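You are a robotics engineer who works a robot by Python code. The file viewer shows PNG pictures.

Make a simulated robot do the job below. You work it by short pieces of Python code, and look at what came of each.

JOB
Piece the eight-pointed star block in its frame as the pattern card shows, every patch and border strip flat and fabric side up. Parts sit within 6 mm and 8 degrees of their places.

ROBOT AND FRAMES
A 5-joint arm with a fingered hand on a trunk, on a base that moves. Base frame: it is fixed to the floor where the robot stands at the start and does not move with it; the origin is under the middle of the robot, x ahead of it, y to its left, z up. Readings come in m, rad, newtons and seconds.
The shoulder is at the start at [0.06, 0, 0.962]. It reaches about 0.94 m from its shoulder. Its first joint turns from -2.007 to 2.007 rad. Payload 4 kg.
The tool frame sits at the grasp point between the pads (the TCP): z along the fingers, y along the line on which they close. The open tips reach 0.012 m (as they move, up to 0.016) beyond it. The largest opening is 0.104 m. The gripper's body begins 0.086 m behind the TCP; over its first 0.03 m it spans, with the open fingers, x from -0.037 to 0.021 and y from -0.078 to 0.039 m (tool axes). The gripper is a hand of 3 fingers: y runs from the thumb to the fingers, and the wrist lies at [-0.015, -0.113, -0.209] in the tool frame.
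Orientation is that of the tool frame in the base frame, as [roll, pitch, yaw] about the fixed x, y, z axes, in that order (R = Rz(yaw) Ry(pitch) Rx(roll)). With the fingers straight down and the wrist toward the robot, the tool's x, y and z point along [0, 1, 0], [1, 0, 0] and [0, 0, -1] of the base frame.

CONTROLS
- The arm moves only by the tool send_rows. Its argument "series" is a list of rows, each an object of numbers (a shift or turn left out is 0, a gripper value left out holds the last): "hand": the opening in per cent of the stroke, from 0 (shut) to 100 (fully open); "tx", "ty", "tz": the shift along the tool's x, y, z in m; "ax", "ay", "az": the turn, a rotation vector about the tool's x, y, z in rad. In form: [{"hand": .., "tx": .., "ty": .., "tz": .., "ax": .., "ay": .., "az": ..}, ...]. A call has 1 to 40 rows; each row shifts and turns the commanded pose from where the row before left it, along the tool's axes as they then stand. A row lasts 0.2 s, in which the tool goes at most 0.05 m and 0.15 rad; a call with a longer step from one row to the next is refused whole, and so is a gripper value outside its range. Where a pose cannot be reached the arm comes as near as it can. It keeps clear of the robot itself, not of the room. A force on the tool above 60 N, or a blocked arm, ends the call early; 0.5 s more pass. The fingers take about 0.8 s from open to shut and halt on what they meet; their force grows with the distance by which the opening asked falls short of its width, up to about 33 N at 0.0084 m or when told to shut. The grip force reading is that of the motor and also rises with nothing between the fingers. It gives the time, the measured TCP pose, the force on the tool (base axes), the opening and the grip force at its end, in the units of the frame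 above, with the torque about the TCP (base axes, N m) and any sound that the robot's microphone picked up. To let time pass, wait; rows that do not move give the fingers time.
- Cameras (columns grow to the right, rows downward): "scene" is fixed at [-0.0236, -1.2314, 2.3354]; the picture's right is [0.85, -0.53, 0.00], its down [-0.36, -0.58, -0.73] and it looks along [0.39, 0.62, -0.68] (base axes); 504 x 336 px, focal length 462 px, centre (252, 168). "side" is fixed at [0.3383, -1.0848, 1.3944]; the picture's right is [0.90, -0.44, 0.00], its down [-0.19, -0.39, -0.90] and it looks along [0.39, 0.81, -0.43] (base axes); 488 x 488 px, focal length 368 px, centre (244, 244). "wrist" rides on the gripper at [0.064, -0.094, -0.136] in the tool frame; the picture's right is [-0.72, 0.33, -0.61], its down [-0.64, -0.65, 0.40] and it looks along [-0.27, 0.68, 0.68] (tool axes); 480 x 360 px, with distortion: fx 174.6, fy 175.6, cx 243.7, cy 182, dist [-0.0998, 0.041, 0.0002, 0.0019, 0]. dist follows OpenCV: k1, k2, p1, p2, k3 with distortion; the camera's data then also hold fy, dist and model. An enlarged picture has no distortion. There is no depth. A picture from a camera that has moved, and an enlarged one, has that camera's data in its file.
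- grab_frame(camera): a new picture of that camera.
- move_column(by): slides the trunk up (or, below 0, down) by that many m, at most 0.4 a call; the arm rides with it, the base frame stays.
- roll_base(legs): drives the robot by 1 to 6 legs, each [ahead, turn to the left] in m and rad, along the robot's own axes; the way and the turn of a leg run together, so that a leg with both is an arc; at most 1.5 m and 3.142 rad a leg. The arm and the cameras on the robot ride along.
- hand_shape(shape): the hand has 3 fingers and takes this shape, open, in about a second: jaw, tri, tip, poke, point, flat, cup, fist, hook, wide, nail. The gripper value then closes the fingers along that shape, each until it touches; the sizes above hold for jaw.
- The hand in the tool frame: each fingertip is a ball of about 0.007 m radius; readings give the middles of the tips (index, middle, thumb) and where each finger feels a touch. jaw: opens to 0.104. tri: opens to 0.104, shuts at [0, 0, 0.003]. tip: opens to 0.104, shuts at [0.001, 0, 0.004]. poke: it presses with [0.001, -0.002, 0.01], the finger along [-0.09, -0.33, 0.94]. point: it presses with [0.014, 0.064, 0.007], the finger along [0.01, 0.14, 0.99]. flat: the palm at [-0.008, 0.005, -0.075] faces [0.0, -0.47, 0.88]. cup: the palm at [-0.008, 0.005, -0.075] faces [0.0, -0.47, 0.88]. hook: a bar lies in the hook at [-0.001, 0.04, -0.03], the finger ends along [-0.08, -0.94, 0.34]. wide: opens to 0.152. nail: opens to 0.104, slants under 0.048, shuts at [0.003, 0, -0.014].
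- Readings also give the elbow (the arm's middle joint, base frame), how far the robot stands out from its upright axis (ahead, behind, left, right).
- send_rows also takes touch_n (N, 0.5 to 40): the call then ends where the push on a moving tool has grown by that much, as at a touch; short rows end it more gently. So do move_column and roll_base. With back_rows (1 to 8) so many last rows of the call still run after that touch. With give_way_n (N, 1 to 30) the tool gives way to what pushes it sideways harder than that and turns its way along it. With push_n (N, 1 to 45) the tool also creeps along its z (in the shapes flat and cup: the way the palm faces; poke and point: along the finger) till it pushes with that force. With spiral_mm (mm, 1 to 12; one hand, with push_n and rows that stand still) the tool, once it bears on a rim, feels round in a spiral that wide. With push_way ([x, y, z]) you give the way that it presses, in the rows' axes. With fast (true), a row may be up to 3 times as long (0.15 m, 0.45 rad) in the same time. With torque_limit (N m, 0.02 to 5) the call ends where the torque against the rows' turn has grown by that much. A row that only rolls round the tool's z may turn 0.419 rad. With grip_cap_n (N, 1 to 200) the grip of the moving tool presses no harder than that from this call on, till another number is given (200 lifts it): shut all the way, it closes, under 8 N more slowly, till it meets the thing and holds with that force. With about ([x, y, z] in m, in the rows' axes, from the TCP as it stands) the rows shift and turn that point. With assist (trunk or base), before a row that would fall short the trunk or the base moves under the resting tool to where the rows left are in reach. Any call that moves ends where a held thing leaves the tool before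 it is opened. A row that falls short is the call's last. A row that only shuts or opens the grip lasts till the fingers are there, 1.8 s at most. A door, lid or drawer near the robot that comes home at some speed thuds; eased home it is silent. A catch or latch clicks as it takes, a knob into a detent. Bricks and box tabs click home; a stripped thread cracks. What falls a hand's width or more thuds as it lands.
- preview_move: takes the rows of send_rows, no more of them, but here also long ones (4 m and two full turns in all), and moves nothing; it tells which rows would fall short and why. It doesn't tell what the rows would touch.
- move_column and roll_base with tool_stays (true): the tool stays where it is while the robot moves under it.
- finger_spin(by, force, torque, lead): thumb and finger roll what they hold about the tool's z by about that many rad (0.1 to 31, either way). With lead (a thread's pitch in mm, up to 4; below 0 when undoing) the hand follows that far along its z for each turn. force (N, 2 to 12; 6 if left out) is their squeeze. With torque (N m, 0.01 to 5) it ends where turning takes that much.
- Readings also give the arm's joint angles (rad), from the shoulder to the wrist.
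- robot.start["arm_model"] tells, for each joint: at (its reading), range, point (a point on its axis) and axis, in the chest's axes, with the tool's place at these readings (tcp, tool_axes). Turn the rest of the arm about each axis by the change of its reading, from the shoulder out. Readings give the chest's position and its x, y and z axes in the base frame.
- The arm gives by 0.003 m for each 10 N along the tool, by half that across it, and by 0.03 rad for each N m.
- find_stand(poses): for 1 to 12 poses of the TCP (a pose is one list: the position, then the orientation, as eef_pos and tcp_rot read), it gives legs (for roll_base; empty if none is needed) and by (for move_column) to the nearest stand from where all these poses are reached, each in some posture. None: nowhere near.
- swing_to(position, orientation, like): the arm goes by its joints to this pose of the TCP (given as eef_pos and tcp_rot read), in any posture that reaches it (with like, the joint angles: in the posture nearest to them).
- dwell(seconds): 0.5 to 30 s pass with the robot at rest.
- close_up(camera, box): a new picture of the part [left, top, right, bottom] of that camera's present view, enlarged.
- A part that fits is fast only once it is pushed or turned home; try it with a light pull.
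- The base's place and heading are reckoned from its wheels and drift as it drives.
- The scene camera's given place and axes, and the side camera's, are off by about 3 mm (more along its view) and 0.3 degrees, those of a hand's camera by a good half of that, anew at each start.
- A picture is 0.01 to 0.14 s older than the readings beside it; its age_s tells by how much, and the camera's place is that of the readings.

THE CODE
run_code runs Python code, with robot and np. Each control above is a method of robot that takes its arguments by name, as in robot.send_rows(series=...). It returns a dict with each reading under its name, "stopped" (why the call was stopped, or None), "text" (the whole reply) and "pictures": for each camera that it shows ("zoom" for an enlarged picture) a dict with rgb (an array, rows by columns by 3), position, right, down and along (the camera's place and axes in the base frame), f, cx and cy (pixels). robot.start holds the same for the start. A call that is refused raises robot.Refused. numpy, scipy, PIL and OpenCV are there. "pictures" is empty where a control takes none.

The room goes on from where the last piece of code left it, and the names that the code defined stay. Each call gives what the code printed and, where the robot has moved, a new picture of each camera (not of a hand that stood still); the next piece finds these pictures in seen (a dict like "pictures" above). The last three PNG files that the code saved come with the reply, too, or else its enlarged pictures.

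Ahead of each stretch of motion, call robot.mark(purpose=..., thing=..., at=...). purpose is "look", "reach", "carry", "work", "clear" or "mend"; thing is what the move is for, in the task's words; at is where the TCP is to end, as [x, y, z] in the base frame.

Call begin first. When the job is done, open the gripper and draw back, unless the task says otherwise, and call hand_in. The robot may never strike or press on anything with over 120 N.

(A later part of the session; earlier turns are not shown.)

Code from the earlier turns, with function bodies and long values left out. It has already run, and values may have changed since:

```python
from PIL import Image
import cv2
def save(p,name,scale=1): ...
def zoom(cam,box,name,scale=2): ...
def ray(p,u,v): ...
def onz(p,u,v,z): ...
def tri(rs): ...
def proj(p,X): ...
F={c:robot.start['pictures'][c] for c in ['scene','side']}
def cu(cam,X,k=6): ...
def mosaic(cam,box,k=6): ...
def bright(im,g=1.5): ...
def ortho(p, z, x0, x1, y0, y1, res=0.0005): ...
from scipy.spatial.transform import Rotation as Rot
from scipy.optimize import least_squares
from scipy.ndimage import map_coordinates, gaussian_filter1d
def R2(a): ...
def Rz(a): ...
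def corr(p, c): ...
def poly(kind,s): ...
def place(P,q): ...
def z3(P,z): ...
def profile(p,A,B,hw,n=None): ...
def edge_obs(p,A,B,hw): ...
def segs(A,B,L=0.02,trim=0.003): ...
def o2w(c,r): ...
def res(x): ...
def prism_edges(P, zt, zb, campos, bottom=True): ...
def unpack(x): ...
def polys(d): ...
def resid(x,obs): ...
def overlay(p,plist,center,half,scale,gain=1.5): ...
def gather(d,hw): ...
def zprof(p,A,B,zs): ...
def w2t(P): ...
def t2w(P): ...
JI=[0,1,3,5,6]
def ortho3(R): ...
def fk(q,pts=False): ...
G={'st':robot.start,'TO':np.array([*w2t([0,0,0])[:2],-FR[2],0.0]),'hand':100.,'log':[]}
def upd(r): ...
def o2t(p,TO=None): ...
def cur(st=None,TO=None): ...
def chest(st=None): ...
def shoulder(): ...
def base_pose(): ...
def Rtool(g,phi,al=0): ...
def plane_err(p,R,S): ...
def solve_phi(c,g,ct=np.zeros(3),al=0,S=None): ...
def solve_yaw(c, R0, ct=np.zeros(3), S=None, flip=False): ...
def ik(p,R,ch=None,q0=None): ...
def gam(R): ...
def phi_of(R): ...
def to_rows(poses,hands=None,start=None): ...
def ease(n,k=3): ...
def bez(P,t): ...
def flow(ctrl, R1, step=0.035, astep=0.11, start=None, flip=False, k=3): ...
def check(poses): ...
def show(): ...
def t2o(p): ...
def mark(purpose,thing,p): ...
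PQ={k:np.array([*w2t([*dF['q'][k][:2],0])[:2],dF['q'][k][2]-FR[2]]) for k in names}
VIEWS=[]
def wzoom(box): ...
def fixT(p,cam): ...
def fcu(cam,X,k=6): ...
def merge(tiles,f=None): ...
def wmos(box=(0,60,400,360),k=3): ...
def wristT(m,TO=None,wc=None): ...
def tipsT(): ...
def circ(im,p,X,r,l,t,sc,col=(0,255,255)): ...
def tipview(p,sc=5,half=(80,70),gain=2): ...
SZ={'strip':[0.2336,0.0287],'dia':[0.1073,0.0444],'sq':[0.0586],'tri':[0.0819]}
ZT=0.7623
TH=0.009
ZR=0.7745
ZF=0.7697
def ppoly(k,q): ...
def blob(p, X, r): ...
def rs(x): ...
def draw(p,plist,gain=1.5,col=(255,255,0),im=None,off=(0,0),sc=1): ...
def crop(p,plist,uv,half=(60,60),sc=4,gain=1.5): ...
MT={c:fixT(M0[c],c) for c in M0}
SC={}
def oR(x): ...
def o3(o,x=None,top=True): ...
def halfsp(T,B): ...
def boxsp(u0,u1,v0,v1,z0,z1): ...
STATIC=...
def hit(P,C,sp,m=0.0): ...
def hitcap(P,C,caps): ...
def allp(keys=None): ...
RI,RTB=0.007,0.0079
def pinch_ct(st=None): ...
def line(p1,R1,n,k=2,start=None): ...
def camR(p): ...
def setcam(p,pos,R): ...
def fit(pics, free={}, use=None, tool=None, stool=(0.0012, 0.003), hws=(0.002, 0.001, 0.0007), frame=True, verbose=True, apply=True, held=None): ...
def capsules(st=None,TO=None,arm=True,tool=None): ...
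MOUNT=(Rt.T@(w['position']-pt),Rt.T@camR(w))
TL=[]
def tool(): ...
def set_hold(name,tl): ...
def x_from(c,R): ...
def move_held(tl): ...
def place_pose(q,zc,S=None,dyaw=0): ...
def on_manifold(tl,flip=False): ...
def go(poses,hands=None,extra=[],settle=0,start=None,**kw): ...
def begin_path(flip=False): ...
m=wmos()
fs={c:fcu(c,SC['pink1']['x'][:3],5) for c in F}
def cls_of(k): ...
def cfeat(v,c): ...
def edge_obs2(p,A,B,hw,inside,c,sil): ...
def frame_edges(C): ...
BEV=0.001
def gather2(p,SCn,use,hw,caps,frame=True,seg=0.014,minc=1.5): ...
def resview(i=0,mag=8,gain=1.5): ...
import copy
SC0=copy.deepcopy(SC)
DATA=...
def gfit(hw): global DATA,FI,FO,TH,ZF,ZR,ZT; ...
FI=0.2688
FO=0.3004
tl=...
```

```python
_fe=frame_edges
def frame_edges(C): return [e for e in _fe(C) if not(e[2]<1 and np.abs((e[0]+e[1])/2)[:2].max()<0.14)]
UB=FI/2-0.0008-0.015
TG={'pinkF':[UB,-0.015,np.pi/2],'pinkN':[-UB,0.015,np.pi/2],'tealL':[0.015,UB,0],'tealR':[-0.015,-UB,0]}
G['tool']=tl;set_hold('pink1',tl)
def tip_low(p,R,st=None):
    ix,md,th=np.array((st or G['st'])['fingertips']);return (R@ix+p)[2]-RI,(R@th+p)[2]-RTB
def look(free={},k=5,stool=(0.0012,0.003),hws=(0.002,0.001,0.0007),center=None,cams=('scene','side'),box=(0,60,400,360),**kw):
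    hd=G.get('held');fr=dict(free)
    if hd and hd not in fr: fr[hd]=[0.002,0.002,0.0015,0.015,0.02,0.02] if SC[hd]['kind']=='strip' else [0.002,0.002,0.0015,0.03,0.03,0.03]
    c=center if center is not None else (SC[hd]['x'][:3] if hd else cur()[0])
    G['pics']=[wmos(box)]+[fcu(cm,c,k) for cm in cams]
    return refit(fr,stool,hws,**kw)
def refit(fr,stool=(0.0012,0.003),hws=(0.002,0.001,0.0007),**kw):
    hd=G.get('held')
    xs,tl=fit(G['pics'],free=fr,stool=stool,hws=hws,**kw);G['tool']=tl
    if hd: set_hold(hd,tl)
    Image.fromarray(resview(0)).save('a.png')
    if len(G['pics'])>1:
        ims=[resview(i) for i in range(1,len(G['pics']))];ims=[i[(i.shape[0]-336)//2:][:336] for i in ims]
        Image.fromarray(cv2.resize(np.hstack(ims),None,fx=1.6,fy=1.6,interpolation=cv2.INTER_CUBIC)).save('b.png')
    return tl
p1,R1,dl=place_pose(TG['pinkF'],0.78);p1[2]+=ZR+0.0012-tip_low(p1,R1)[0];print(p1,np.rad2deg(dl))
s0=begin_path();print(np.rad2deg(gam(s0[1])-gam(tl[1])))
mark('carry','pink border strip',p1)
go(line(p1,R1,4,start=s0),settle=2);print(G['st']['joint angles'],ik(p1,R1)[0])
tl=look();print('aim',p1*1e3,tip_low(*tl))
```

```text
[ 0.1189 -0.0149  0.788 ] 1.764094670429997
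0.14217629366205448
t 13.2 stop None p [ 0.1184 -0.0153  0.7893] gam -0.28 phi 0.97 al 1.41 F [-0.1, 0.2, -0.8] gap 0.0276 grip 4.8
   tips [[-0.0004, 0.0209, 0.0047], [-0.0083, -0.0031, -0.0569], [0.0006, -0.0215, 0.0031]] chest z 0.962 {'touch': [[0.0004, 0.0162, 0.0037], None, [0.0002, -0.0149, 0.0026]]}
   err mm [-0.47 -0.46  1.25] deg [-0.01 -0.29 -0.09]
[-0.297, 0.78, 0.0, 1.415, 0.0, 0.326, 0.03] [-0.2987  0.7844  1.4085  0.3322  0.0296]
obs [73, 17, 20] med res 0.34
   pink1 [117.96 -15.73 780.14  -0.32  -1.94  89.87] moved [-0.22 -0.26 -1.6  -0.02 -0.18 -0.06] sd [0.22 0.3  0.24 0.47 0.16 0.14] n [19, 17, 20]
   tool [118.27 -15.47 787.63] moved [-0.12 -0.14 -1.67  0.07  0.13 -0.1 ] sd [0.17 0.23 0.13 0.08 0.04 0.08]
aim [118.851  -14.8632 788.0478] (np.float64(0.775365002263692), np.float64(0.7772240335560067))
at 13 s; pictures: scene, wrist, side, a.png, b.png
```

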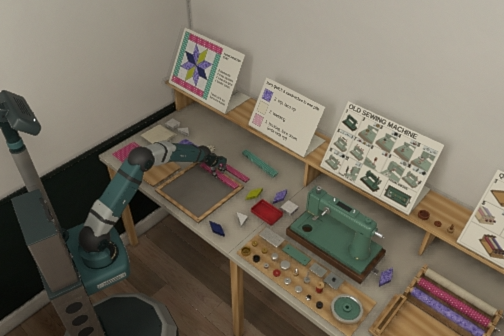

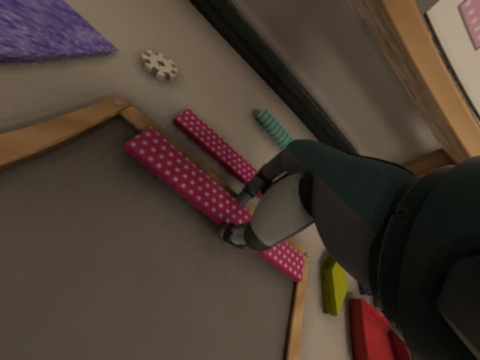

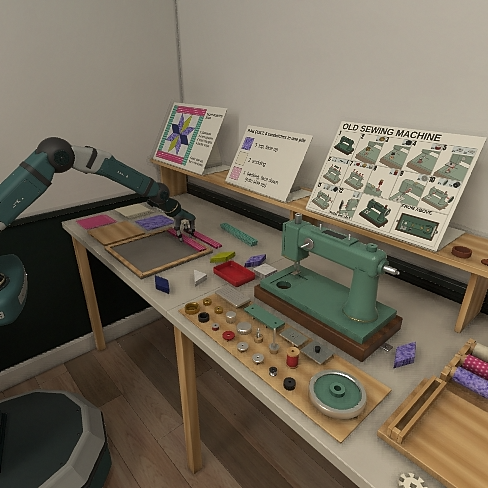

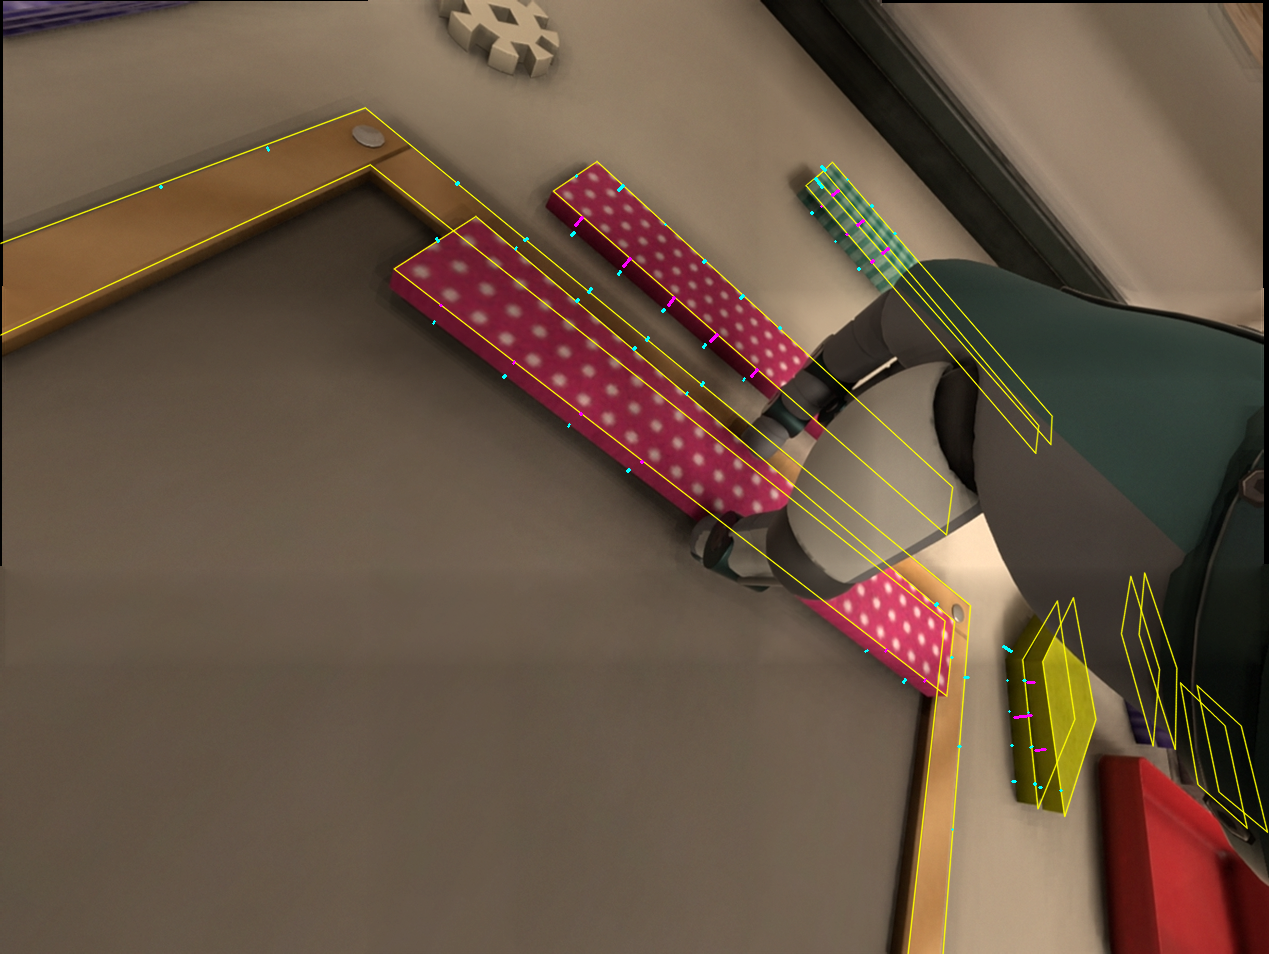

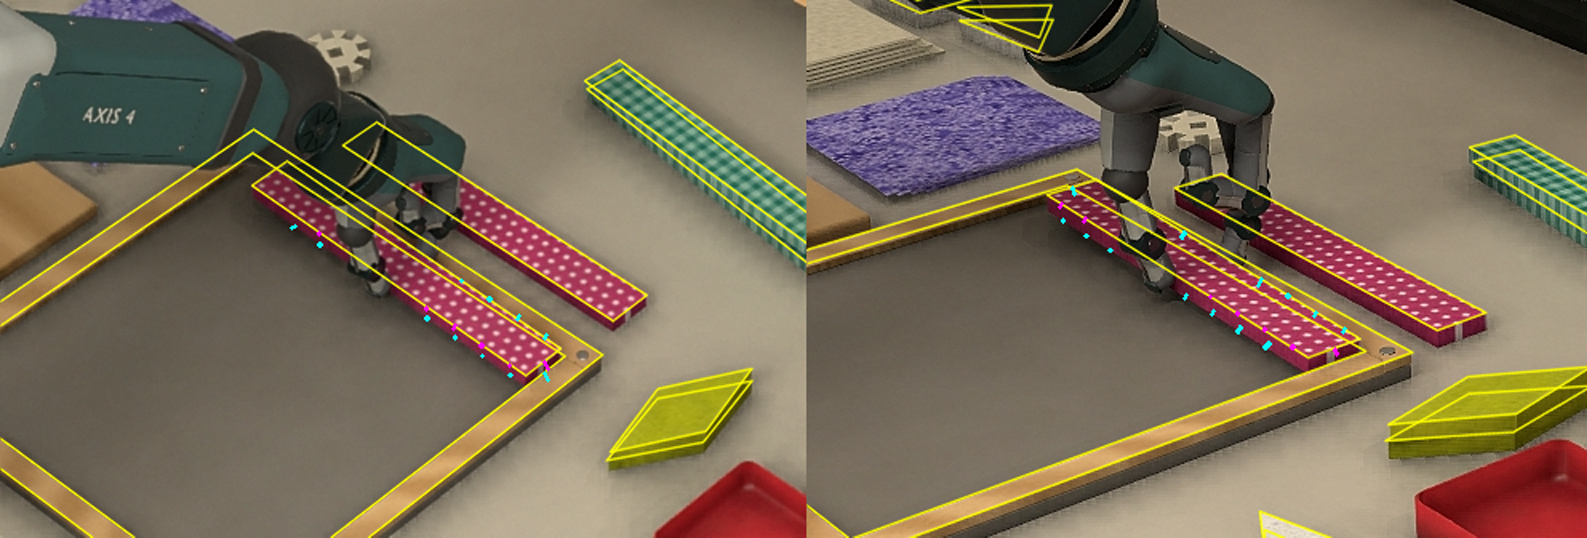

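```python
def seat(name,z=None):
    x=SC[name]['x'];x[2]=(ZF if z is None else z)+TH/2;x[3]=x[4]=0;G['held']=None
def release(open_pct):
    mark('clear',G['thing'],tool()[0]);tl=tool()
    upd(robot.send_rows(series=[{'hand':float(open_pct)}]));show();seat(G['held']);G['tool']=tl
CT=np.array([0.0001,0.0001,0.0039]);AL=0.0
def grasp_pose(c2,g,zs,extra=0.0,al=AL):
    # pinch centre over c2, finger balls just clear of the height zs
    return solve_phi(np.array([c2[0],c2[1],zs+0.0078+extra]),g,CT,al)
G['thing']='pink border strip'
release(40)
x=SC['pink2']['x'];p1,R1,ph=grasp_pose(x[:2],x[5]-np.pi/2,ZT,0.0035)
s0=begin_path();poses=flow([s0[0]+[0,0,0.035],p1+[0,0,0.05],p1],R1,step=0.018,start=s0);check(poses)
for q in poses: print(q[0],tip_low(*q))
mark('reach','pink border strip',p1)
go(poses,[42]*len(poses),settle=1)
tl=look({'pink1':[0.002,0.002,0,0,0,0.02]},center=SC['pink1']['x'][:3]);print('aim',p1*1e3,tip_low(*tl))
```

```text
t 14.4 stop None p [ 0.1184 -0.0153  0.7894] gam -0.17 phi 0.97 al 1.41 F [0.1, -0.7, -0.4] gap 0.0418 grip 0.1
   tips [[-0.0002, 0.028, 0.0046], [-0.0085, -0.0043, -0.0489], [0.0001, -0.0285, 0.003]] chest z 0.962 {}
n 9 bad [] q_end [-0.2946  1.0262  0.9964  0.4729  0.0302] wrist dist 0.577 0.646
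[ 0.1189 -0.0155  0.7929] (np.float64(0.7805593715589083), np.float64(0.7827130078135036))
[ 0.1237 -0.0155  0.8022] (np.float64(0.7899453482266129), np.float64(0.7919542146791163))
[ 0.1367 -0.0157  0.811 ] (np.float64(0.7988291020530192), np.float64(0.8006207782201724))
[ 0.1522 -0.0159  0.814 ] (np.float64(0.8019533050031121), np.float64(0.8035277510438694))
[ 0.1679 -0.0161  0.812 ] (np.float64(0.8000517640951176), np.float64(0.8014089433837811))
[ 0.1819 -0.0163  0.8046] (np.float64(0.7928251118897375), np.float64(0.7939649910164993))
[ 0.1912 -0.0165  0.792 ] (np.float64(0.7803104434780421), np.float64(0.7812329922494792))
[ 0.1938 -0.0165  0.7818] (np.float64(0.7701651516879143), np.float64(0.7709427983702193))
[ 0.1941 -0.0165  0.7765] (np.float64(0.7649195261249141), np.float64(0.7656247175644346))
t 16.7 stop None p [ 0.1942 -0.0176  0.776 ] gam -0.36 phi 0.74 al 0.38 F [-1.3, 0.3, -0.1] gap 0.0434 grip 0.1
   tips [[-0.0003, 0.0286, 0.0039], [-0.0091, -0.0044, -0.0471], [-0.0002, -0.0297, 0.0026]] chest z 0.962 {}
   err mm [ 0.05 -1.05 -0.52] deg [-0.29  0.38  0.11]
obs [60, 29, 31] med res 0.44
   pink1 [116.84 -16.09 773.87   0.     0.    89.98] moved [-1.12 -0.37  0.    0.    0.    0.11] sd [0.08 0.64 0.   0.   0.   0.06] n [10, 29, 31]
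   tool [193.79 -17.72 776.29] moved [-0.4  -0.16  0.29  0.26  0.02  0.2 ] sd [0.13 0.26 0.2  0.1  0.08 0.06]
aim [194.148  -16.5067 776.5224] (np.float64(0.7651882089015407), np.float64(0.7659911666347275))
at 17 s; pictures: scene, wrist, side, a.png, b.png
```

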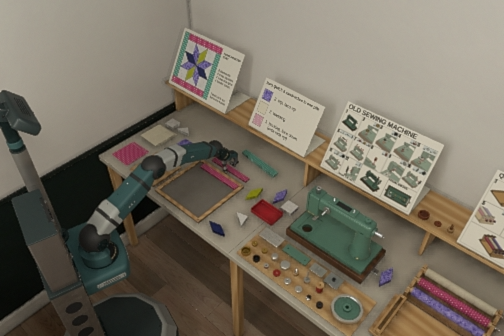

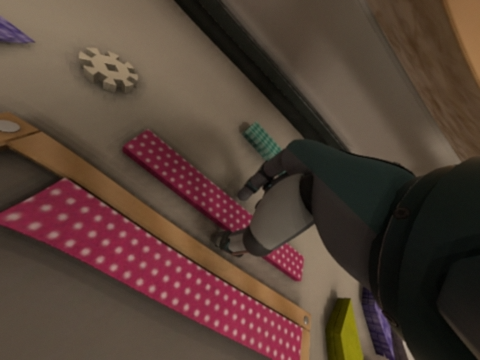

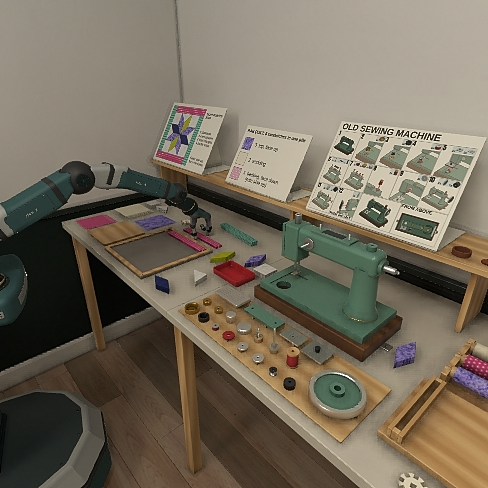

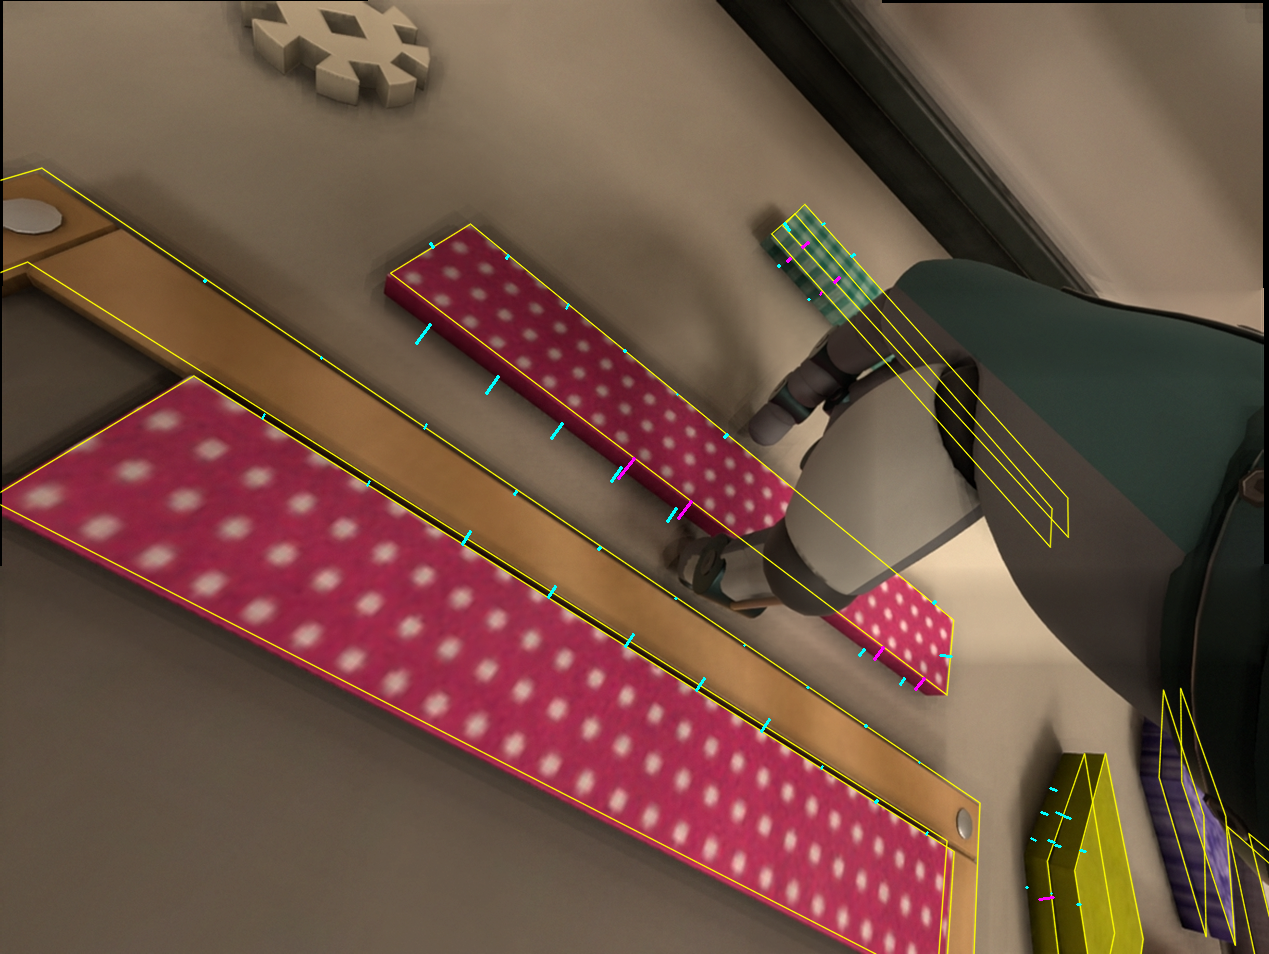

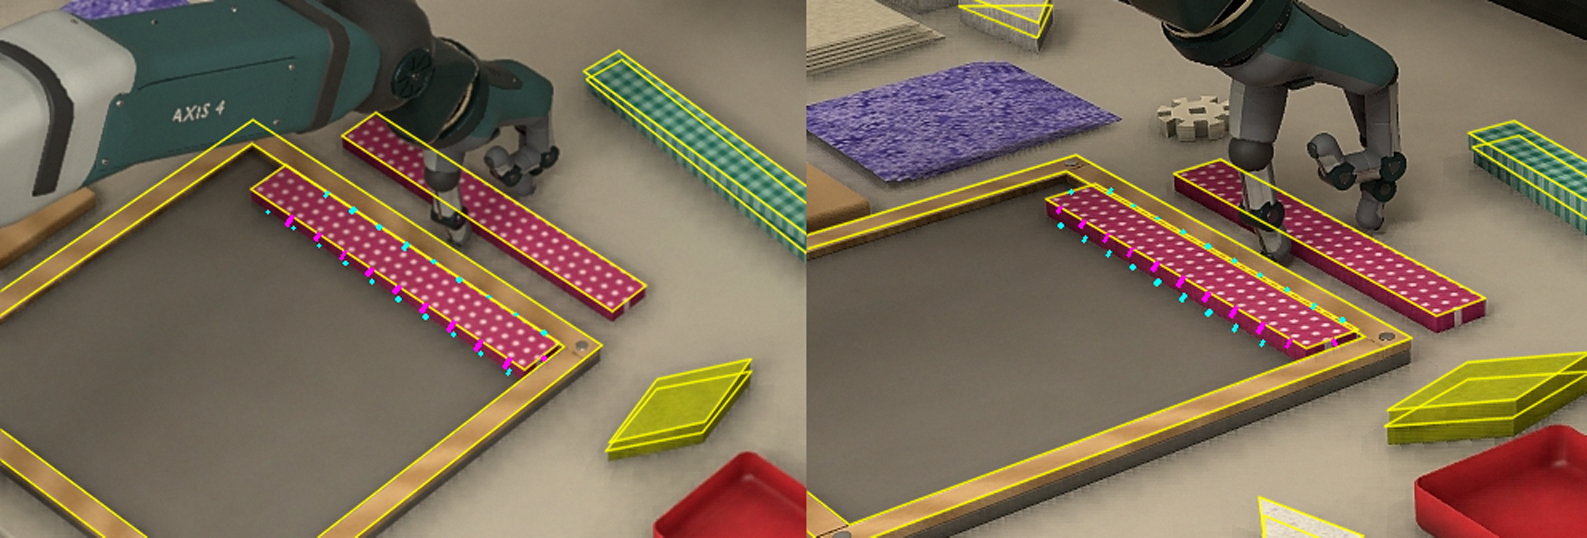

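```python
def grip(name,c2,g,zs,extra=0.0003,cap=5,pre=None,flip=False,al=AL):
    p1,R1,ph=grasp_pose(c2,g,zs,extra,al);s0=begin_path(flip)
    mark('reach',G['thing'],p1)
    poses=line(p1,R1,2,start=s0)
    go(poses,[None,pre],extra=[{'hand':0}],grip_cap_n=cap)
    print('aim',p1*1e3)
    G['held']=name;SC[name]['ok']=True
xs,tl=fit(G['pics'],free={'pink1':[0.002,0.002,0,0,0,0.02],'pink2':[0.002,0.002,0,0,0,0.02]});G['tool']=tl
x=SC['pink2']['x'].copy()
grip('pink2',x[:2],x[5]-np.pi/2,ZT,pre=37)
tl=look({'pink2':[0.002,0.002,0.0003,0.003,0.003,0.02]});print(tip_low(*tl),G['inhand'][0])
p1,R1,dl=place_pose(TG['pinkN'],ZR+0.01);print(np.rad2deg(dl),np.rad2deg(phi_of(R1)),ik(p1,R1))
```

```text
obs [63, 49, 55] med res 0.37
   pink1 [116.79 -16.16 773.87   0.     0.    89.98] moved [-0.05 -0.06  0.    0.    0.   -0.  ] sd [0.08 0.64 0.   0.   0.   0.06] n [10, 29, 31]
   pink2 [193.87 -16.17 766.1    0.     0.    89.68] moved [-0.38  0.17  0.    0.    0.    0.14] sd [0.1  0.35 0.   0.   0.   0.08] n [22, 20, 24]
   tool [193.84 -17.49 775.97] moved [-0.35  0.06 -0.03  0.09 -0.06  0.13] sd [0.14 0.38 0.25 0.12 0.09 0.06]
t 18.5 stop None p [ 0.1939 -0.017   0.7762] gam -0.48 phi 0.97 al 0.03 F [1.4, 0.2, 1.1] gap 0.0254 grip 4.8
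   tips [[0.0009, 0.0198, 0.0036], [-0.0088, -0.0046, -0.0507], [-0.0003, -0.0212, 0.0034]] chest z 0.962 {'touch': [[-0.0005, 0.0165, 0.0034], None, [-0.0001, -0.0161, 0.0037]]}
   err mm [ 0.18 -0.63  2.88] deg [ 0.03  0.03 -0.15]
aim [193.7715 -16.3351 773.3227]
obs [61, 17, 21] med res 0.36
   pink2 [193.63 -16.17 766.01  -0.11  -0.03  90.22] moved [-0.24  0.01 -0.09 -0.11 -0.03  0.53] sd [0.19 0.33 0.19 0.17 0.11 0.12] n [20, 17, 21]
   tool [194.12 -16.27 774.43] moved [ 0.17  0.69 -1.77  0.1  -0.05  0.17] sd [0.13 0.38 0.24 0.12 0.09 0.06]
(np.float64(0.7638490160895862), np.float64(0.763118712539757)) [-0.0001 -0.0005  0.0084]
3.194115635967511 4.2403887605242 (array([-0.3676,  0.2406,  2.3514, -0.0982,  0.1228]), (np.float64(0.00011281366868387289), 0.0002361848458100552), np.float64(0.3364363740882553), True)
at 18 s; pictures: scene, wrist, side, a.png, b.png
```

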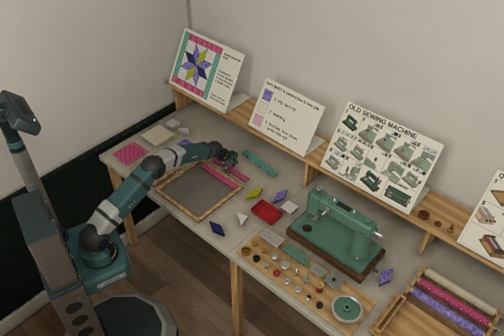

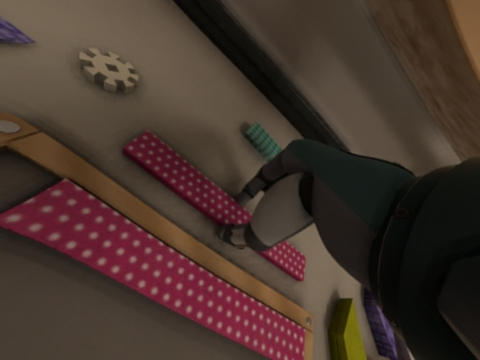

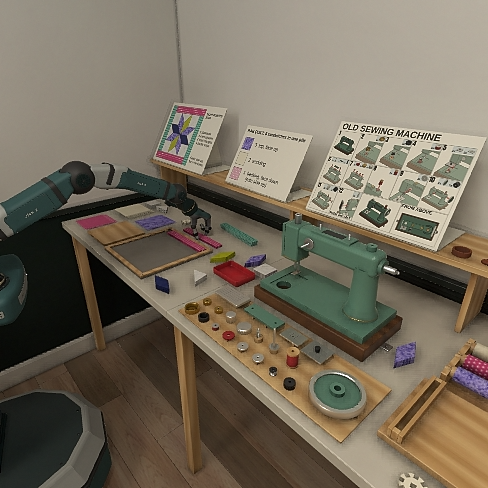

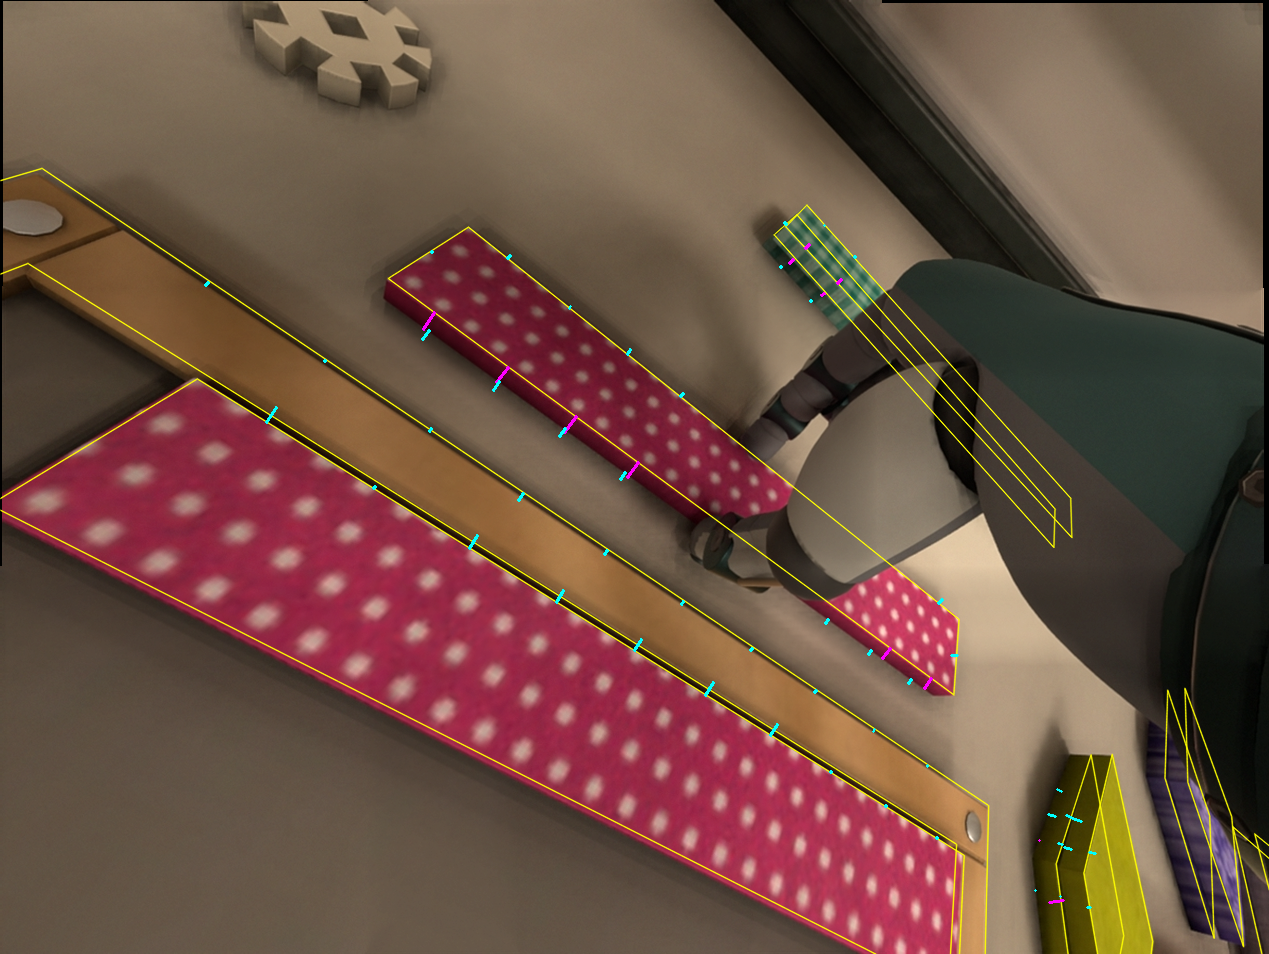

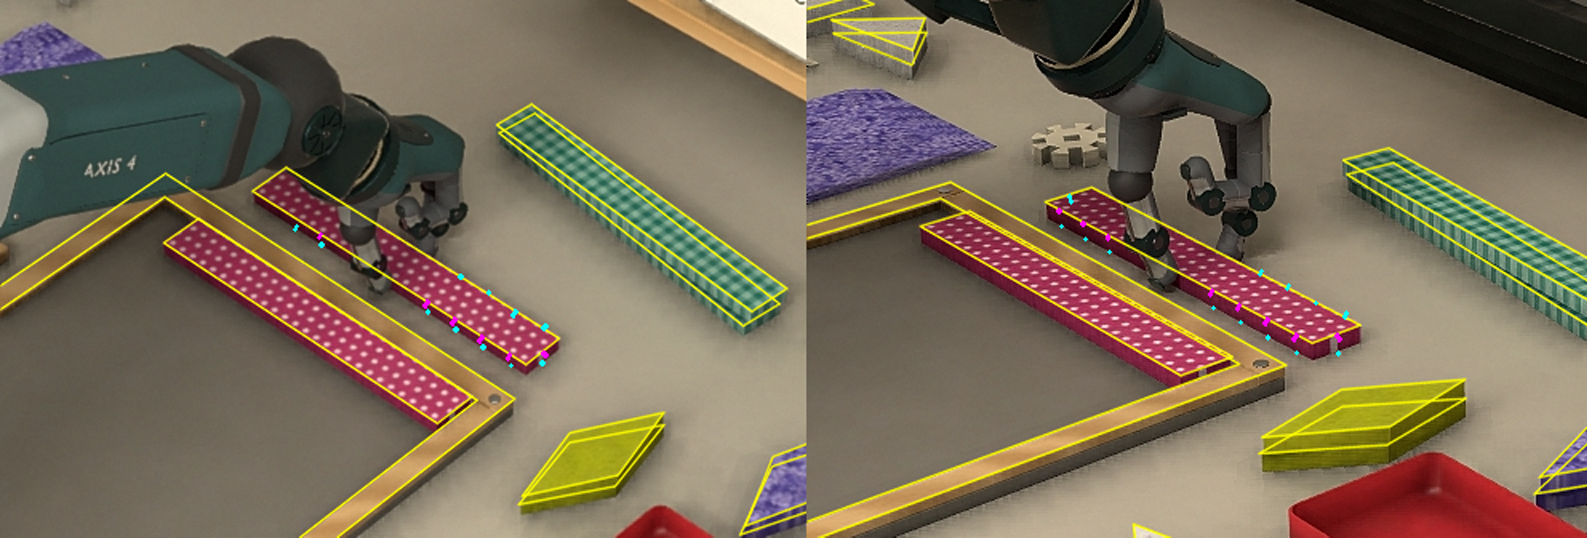

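```python
def tipsT():
    p,R=tool();return np.array(G['st']['fingertips'])@R.T+p
fs2={c:fcu(c,tool()[0]) for c in F}
Image.fromarray(np.hstack([tipview(fs2[c],8,(50,40)) for c in F])).save('a.png')
z=wzoom([200,180,280,240]);z2=wzoom([200,210,280,270]);mz=merge([z,z2]);tl=tool()
wz=setcam(mz,tl[0]+tl[1]@MOUNT[0],tl[1]@MOUNT[1]);im=draw(wz,[o3(SC['pink2']),o3(SC['pink2'],top=False)],2.2)
T=tipsT();circ(im,wz,T[0],RI,0,0,1);circ(im,wz,T[2],RTB,0,0,1)
Image.fromarray(im).resize((im.shape[1]*2,im.shape[0]*2),Image.BICUBIC).save('b.png')
for st in G['log'][-3:]:
    q=np.array(st['joint angles'])[JI];print(st['eef_pos'],fk(q)[0]+st['chest position'],q)
```

```text
[0.7088, 0.2157, 0.7886] [0.7093 0.215  0.7885] [-0.297  0.78   1.415  0.326  0.03 ]
[0.7823, 0.2344, 0.7752] [0.7825 0.2342 0.7764] [-0.293  1.031  0.983  0.489  0.024]
[0.7819, 0.2349, 0.7754] [0.7826 0.2359 0.7749] [-0.295  1.031  0.99   0.475  0.03 ]
at 18 s; pictures: a.png, b.png
```

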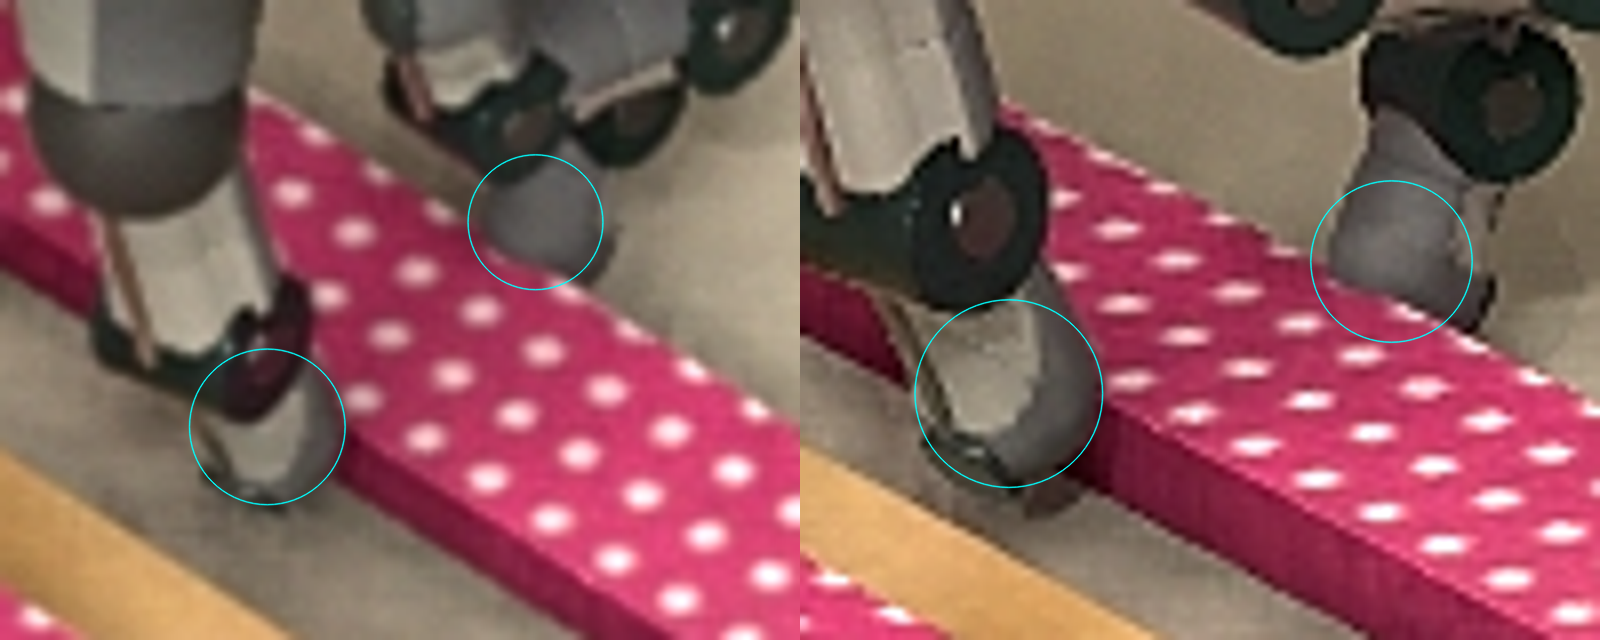

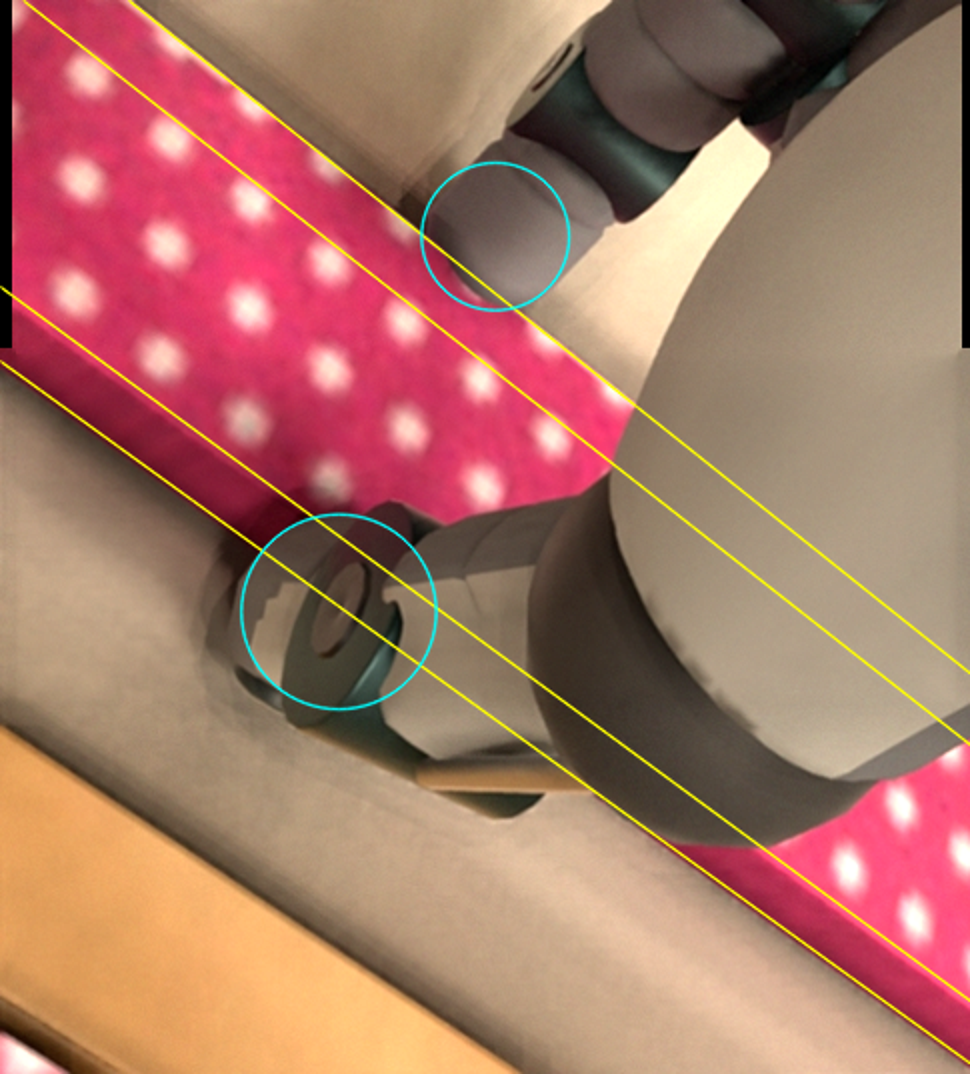

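```python
def pivot_path(phi1,s0,n=None,dz=0.0,shift=(0,0),flip=False):
    # the held piece stays flat on its support while the hand leans about the pinch line
    p0,R0=s0;c=p0+R0@CT;ph0=phi_of(R0);n=n or int(abs(phi1-ph0)/0.055)+2;out=[]
    for f in ease(n,2):
        out.append(solve_yaw(c+np.array([shift[0],shift[1],dz])*f,R0@Rot.from_rotvec([0,(phi1-ph0)*f,0]).as_matrix(),CT,flip=flip))
    return out
def assume_pivot(s0,s1):
    x=SC[G['held']]['x'];dg=gam(s1[1])-gam(s0[1]);c0=s0[0]+s0[1]@CT;c1=s1[0]+s1[1]@CT
    x[:3]=c1+Rz(dg)@(x[:3]-c0);x[5]+=dg;set_hold(G['held'],s1)
print(np.rad2deg(phi_of(Rtool(0.3,0.2))))
s0=begin_path()
pv=pivot_path(phi_of(R1),s0,dz=-0.0005);assume_pivot(s0,pv[-1]);print([np.rad2deg(gam(q[1])).round(2) for q in pv])
p1,R1,dl=place_pose(TG['pinkN'],ZR+0.005+TH/2);print(p1,np.rad2deg(dl))
s1=pv[-1];poses=pv+flow([s1[0]+[0,0,0.075],p1+[0,0,0.05],p1],R1,step=0.028,start=s1);check(poses)
print([round(q[0][2],3) for q in poses],[round(q[0][0],3) for q in poses])
mark('carry','pink border strip',p1)
go(poses,settle=1)
tl=look();print('aim',p1*1e3,tip_low(*tl),G['inhand'][0])
```

```text
11.459155902616466
[np.float64(-1.6), np.float64(-3.82), np.float64(-4.92)]
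[-0.1181  0.0147  0.7927] 0.17693342192966802
n 18 bad [] q_end [-0.3678  0.2412  2.3518 -0.0995  0.1271] wrist dist 0.336 0.645
[np.float64(0.774), np.float64(0.774), np.float64(0.774), np.float64(0.783), np.float64(0.797), np.float64(0.81), np.float64(0.819), np.float64(0.824), np.float64(0.828), np.float64(0.83), np.float64(0.83), np.float64(0.83), np.float64(0.828), np.float64(0.825), np.float64(0.82), np.float64(0.811), np.float64(0.801), np.float64(0.793)] [np.float64(0.194), np.float64(0.194), np.float64(0.194), np.float64(0.193), np.float64(0.182), np.float64(0.16), np.float64(0.134), np.float64(0.109), np.float64(0.082), np.float64(0.056), np.float64(0.029), np.float64(0.003), np.float64(-0.024), np.float64(-0.05), np.float64(-0.076), np.float64(-0.101), np.float64(-0.115), np.float64(-0.118)]
t 22.6 stop None p [-0.1175  0.0158  0.7921] gam -0.76 phi 4.30 al 0.09 F [-0.2, 0.6, 0.1] gap 0.0262 grip 5.2
   tips [[0.0009, 0.0198, 0.0036], [-0.009, -0.0031, -0.0575], [-0.0003, -0.0212, 0.0034]] chest z 0.962 {'touch': [[0.0004, 0.0159, 0.0036], None, [0.001, -0.0166, 0.0045]]}
   err mm [ 0.56  1.18 -0.6 ] deg [-0.09 -0.   -0.06]
obs [98, 14, 18] med res 0.43
   pink2 [-117.33   15.18  783.06   -1.66   -3.13   90.08] moved [ 0.71 -0.99 -0.64 -1.65 -3.05  0.13] sd [0.33 0.3  0.44 0.64 0.24 0.19] n [15, 14, 18]
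   tool [-117.05   14.73  791.51] moved [ 0.49 -1.1  -0.59  0.2  -0.1   0.03] sd [0.16 0.19 0.17 0.06 0.03 0.04]
aim [-118.0995   14.652   792.6988] (np.float64(0.7809963273237339), np.float64(0.780195796113346)) [-0.0002 -0.0003  0.0085]
at 23 s; pictures: scene, wrist, side, a.png, b.png
```

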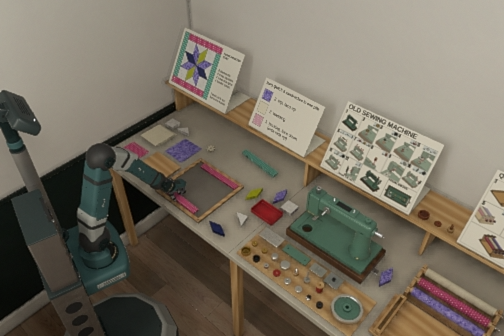

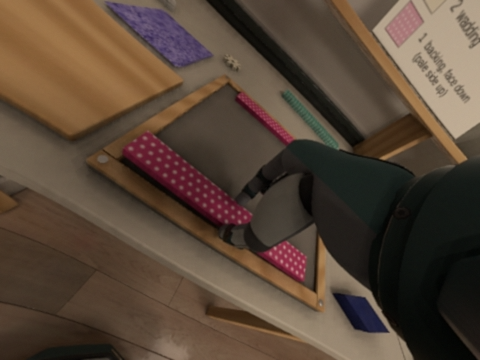

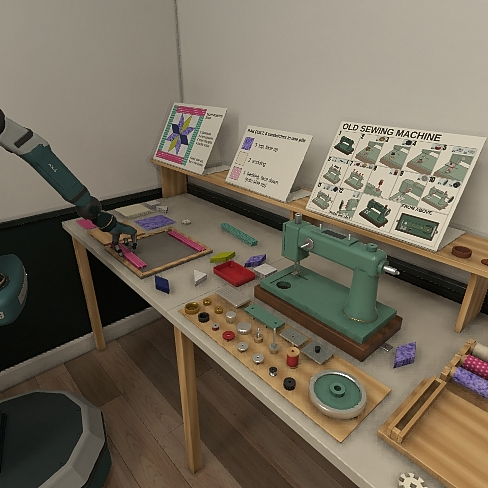

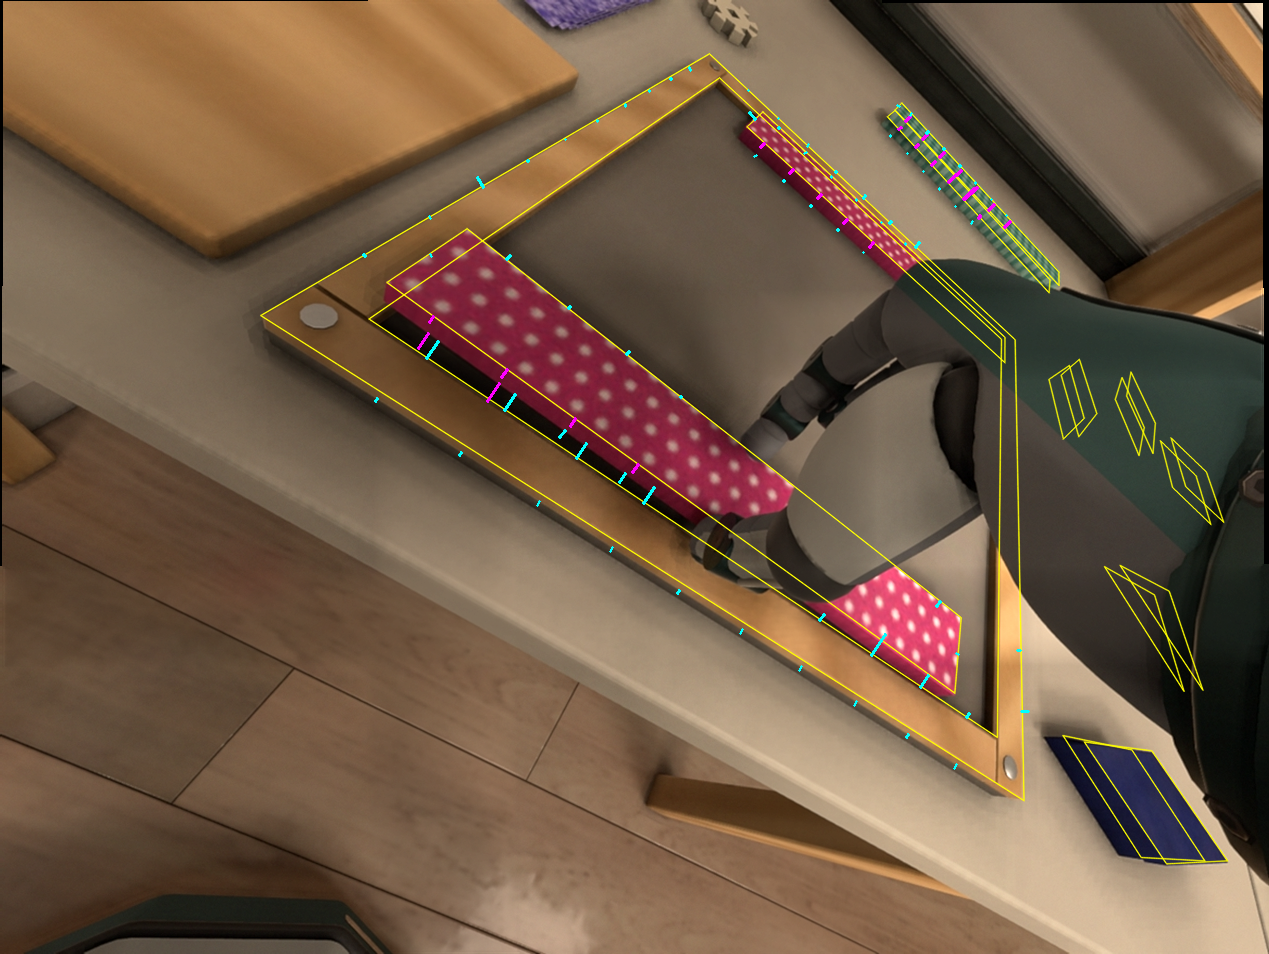

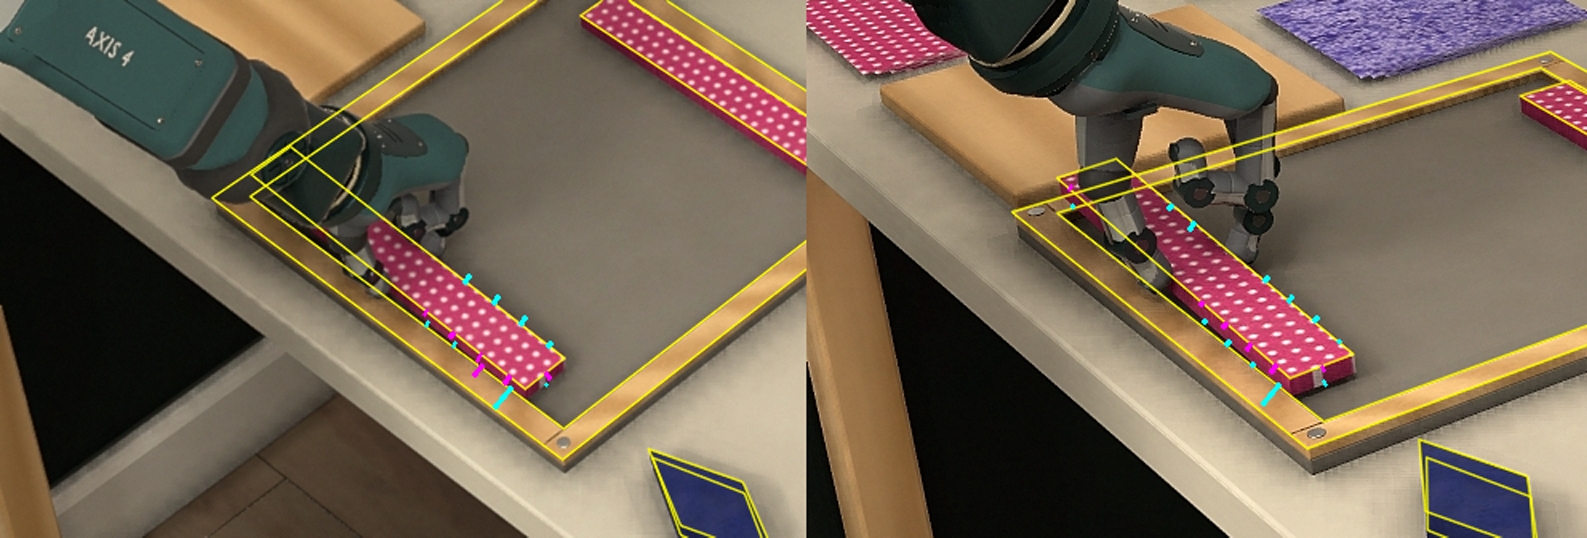

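```python
def lower_to(q,zobs,which=(0,1),clear=0.0012,n=3,settle=2,flip=False):
    p1,R1,dl=place_pose(q,0.78);tlw=tip_low(p1,R1)
    zo=zobs if np.ndim(zobs) else (zobs,zobs)
    p1[2]+=max(zo[i]+clear-tlw[i] for i in (0,1));print('aim',p1*1e3,'tilt',np.rad2deg(dl))
    s0=begin_path(flip);mark('carry',G['thing'],p1)
    go(line(p1,R1,n,start=s0),settle=settle)
lower_to([-0.1181,0.015,np.pi/2],(ZF,ZR),clear=0.0015)
tl=look();print(tip_low(*tl),G['inhand'][0])
```

```text
aim [-117.5824   14.5839  786.7419] tilt 2.925403052726574
t 23.7 stop None p [-0.119   0.0151  0.7876] gam -0.59 phi 4.18 al 1.58 F [0.3, -0.2, -1.0] gap 0.0262 grip 5.4
   tips [[0.0009, 0.0198, 0.0036], [-0.009, -0.0031, -0.0575], [-0.0003, -0.0212, 0.0034]] chest z 0.962 {'touch': [[-0.0004, 0.0163, 0.004], None, [0.0009, -0.0161, 0.0035]]}
   err mm [-1.41  0.52  0.86] deg [-0.08 -0.03  0.17]
obs [99, 11, 16] med res 0.44
   pink2 [-119.42   14.89  779.22   -1.21   -2.73   91.27] moved [ 0.09 -0.62  0.07 -1.14  0.11  1.1 ] sd [0.3  0.3  0.43 0.68 0.23 0.17] n [18, 11, 16]
   tool [-118.19   14.94  786.97] moved [ 0.8  -0.17 -0.63  0.17 -0.13 -0.06] sd [0.16 0.17 0.17 0.05 0.03 0.04]
(np.float64(0.7759503985979119), np.float64(0.7761922088235584)) [-0.0007 -0.001   0.0077]
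at 24 s; pictures: scene, wrist, side, a.png, b.png
```

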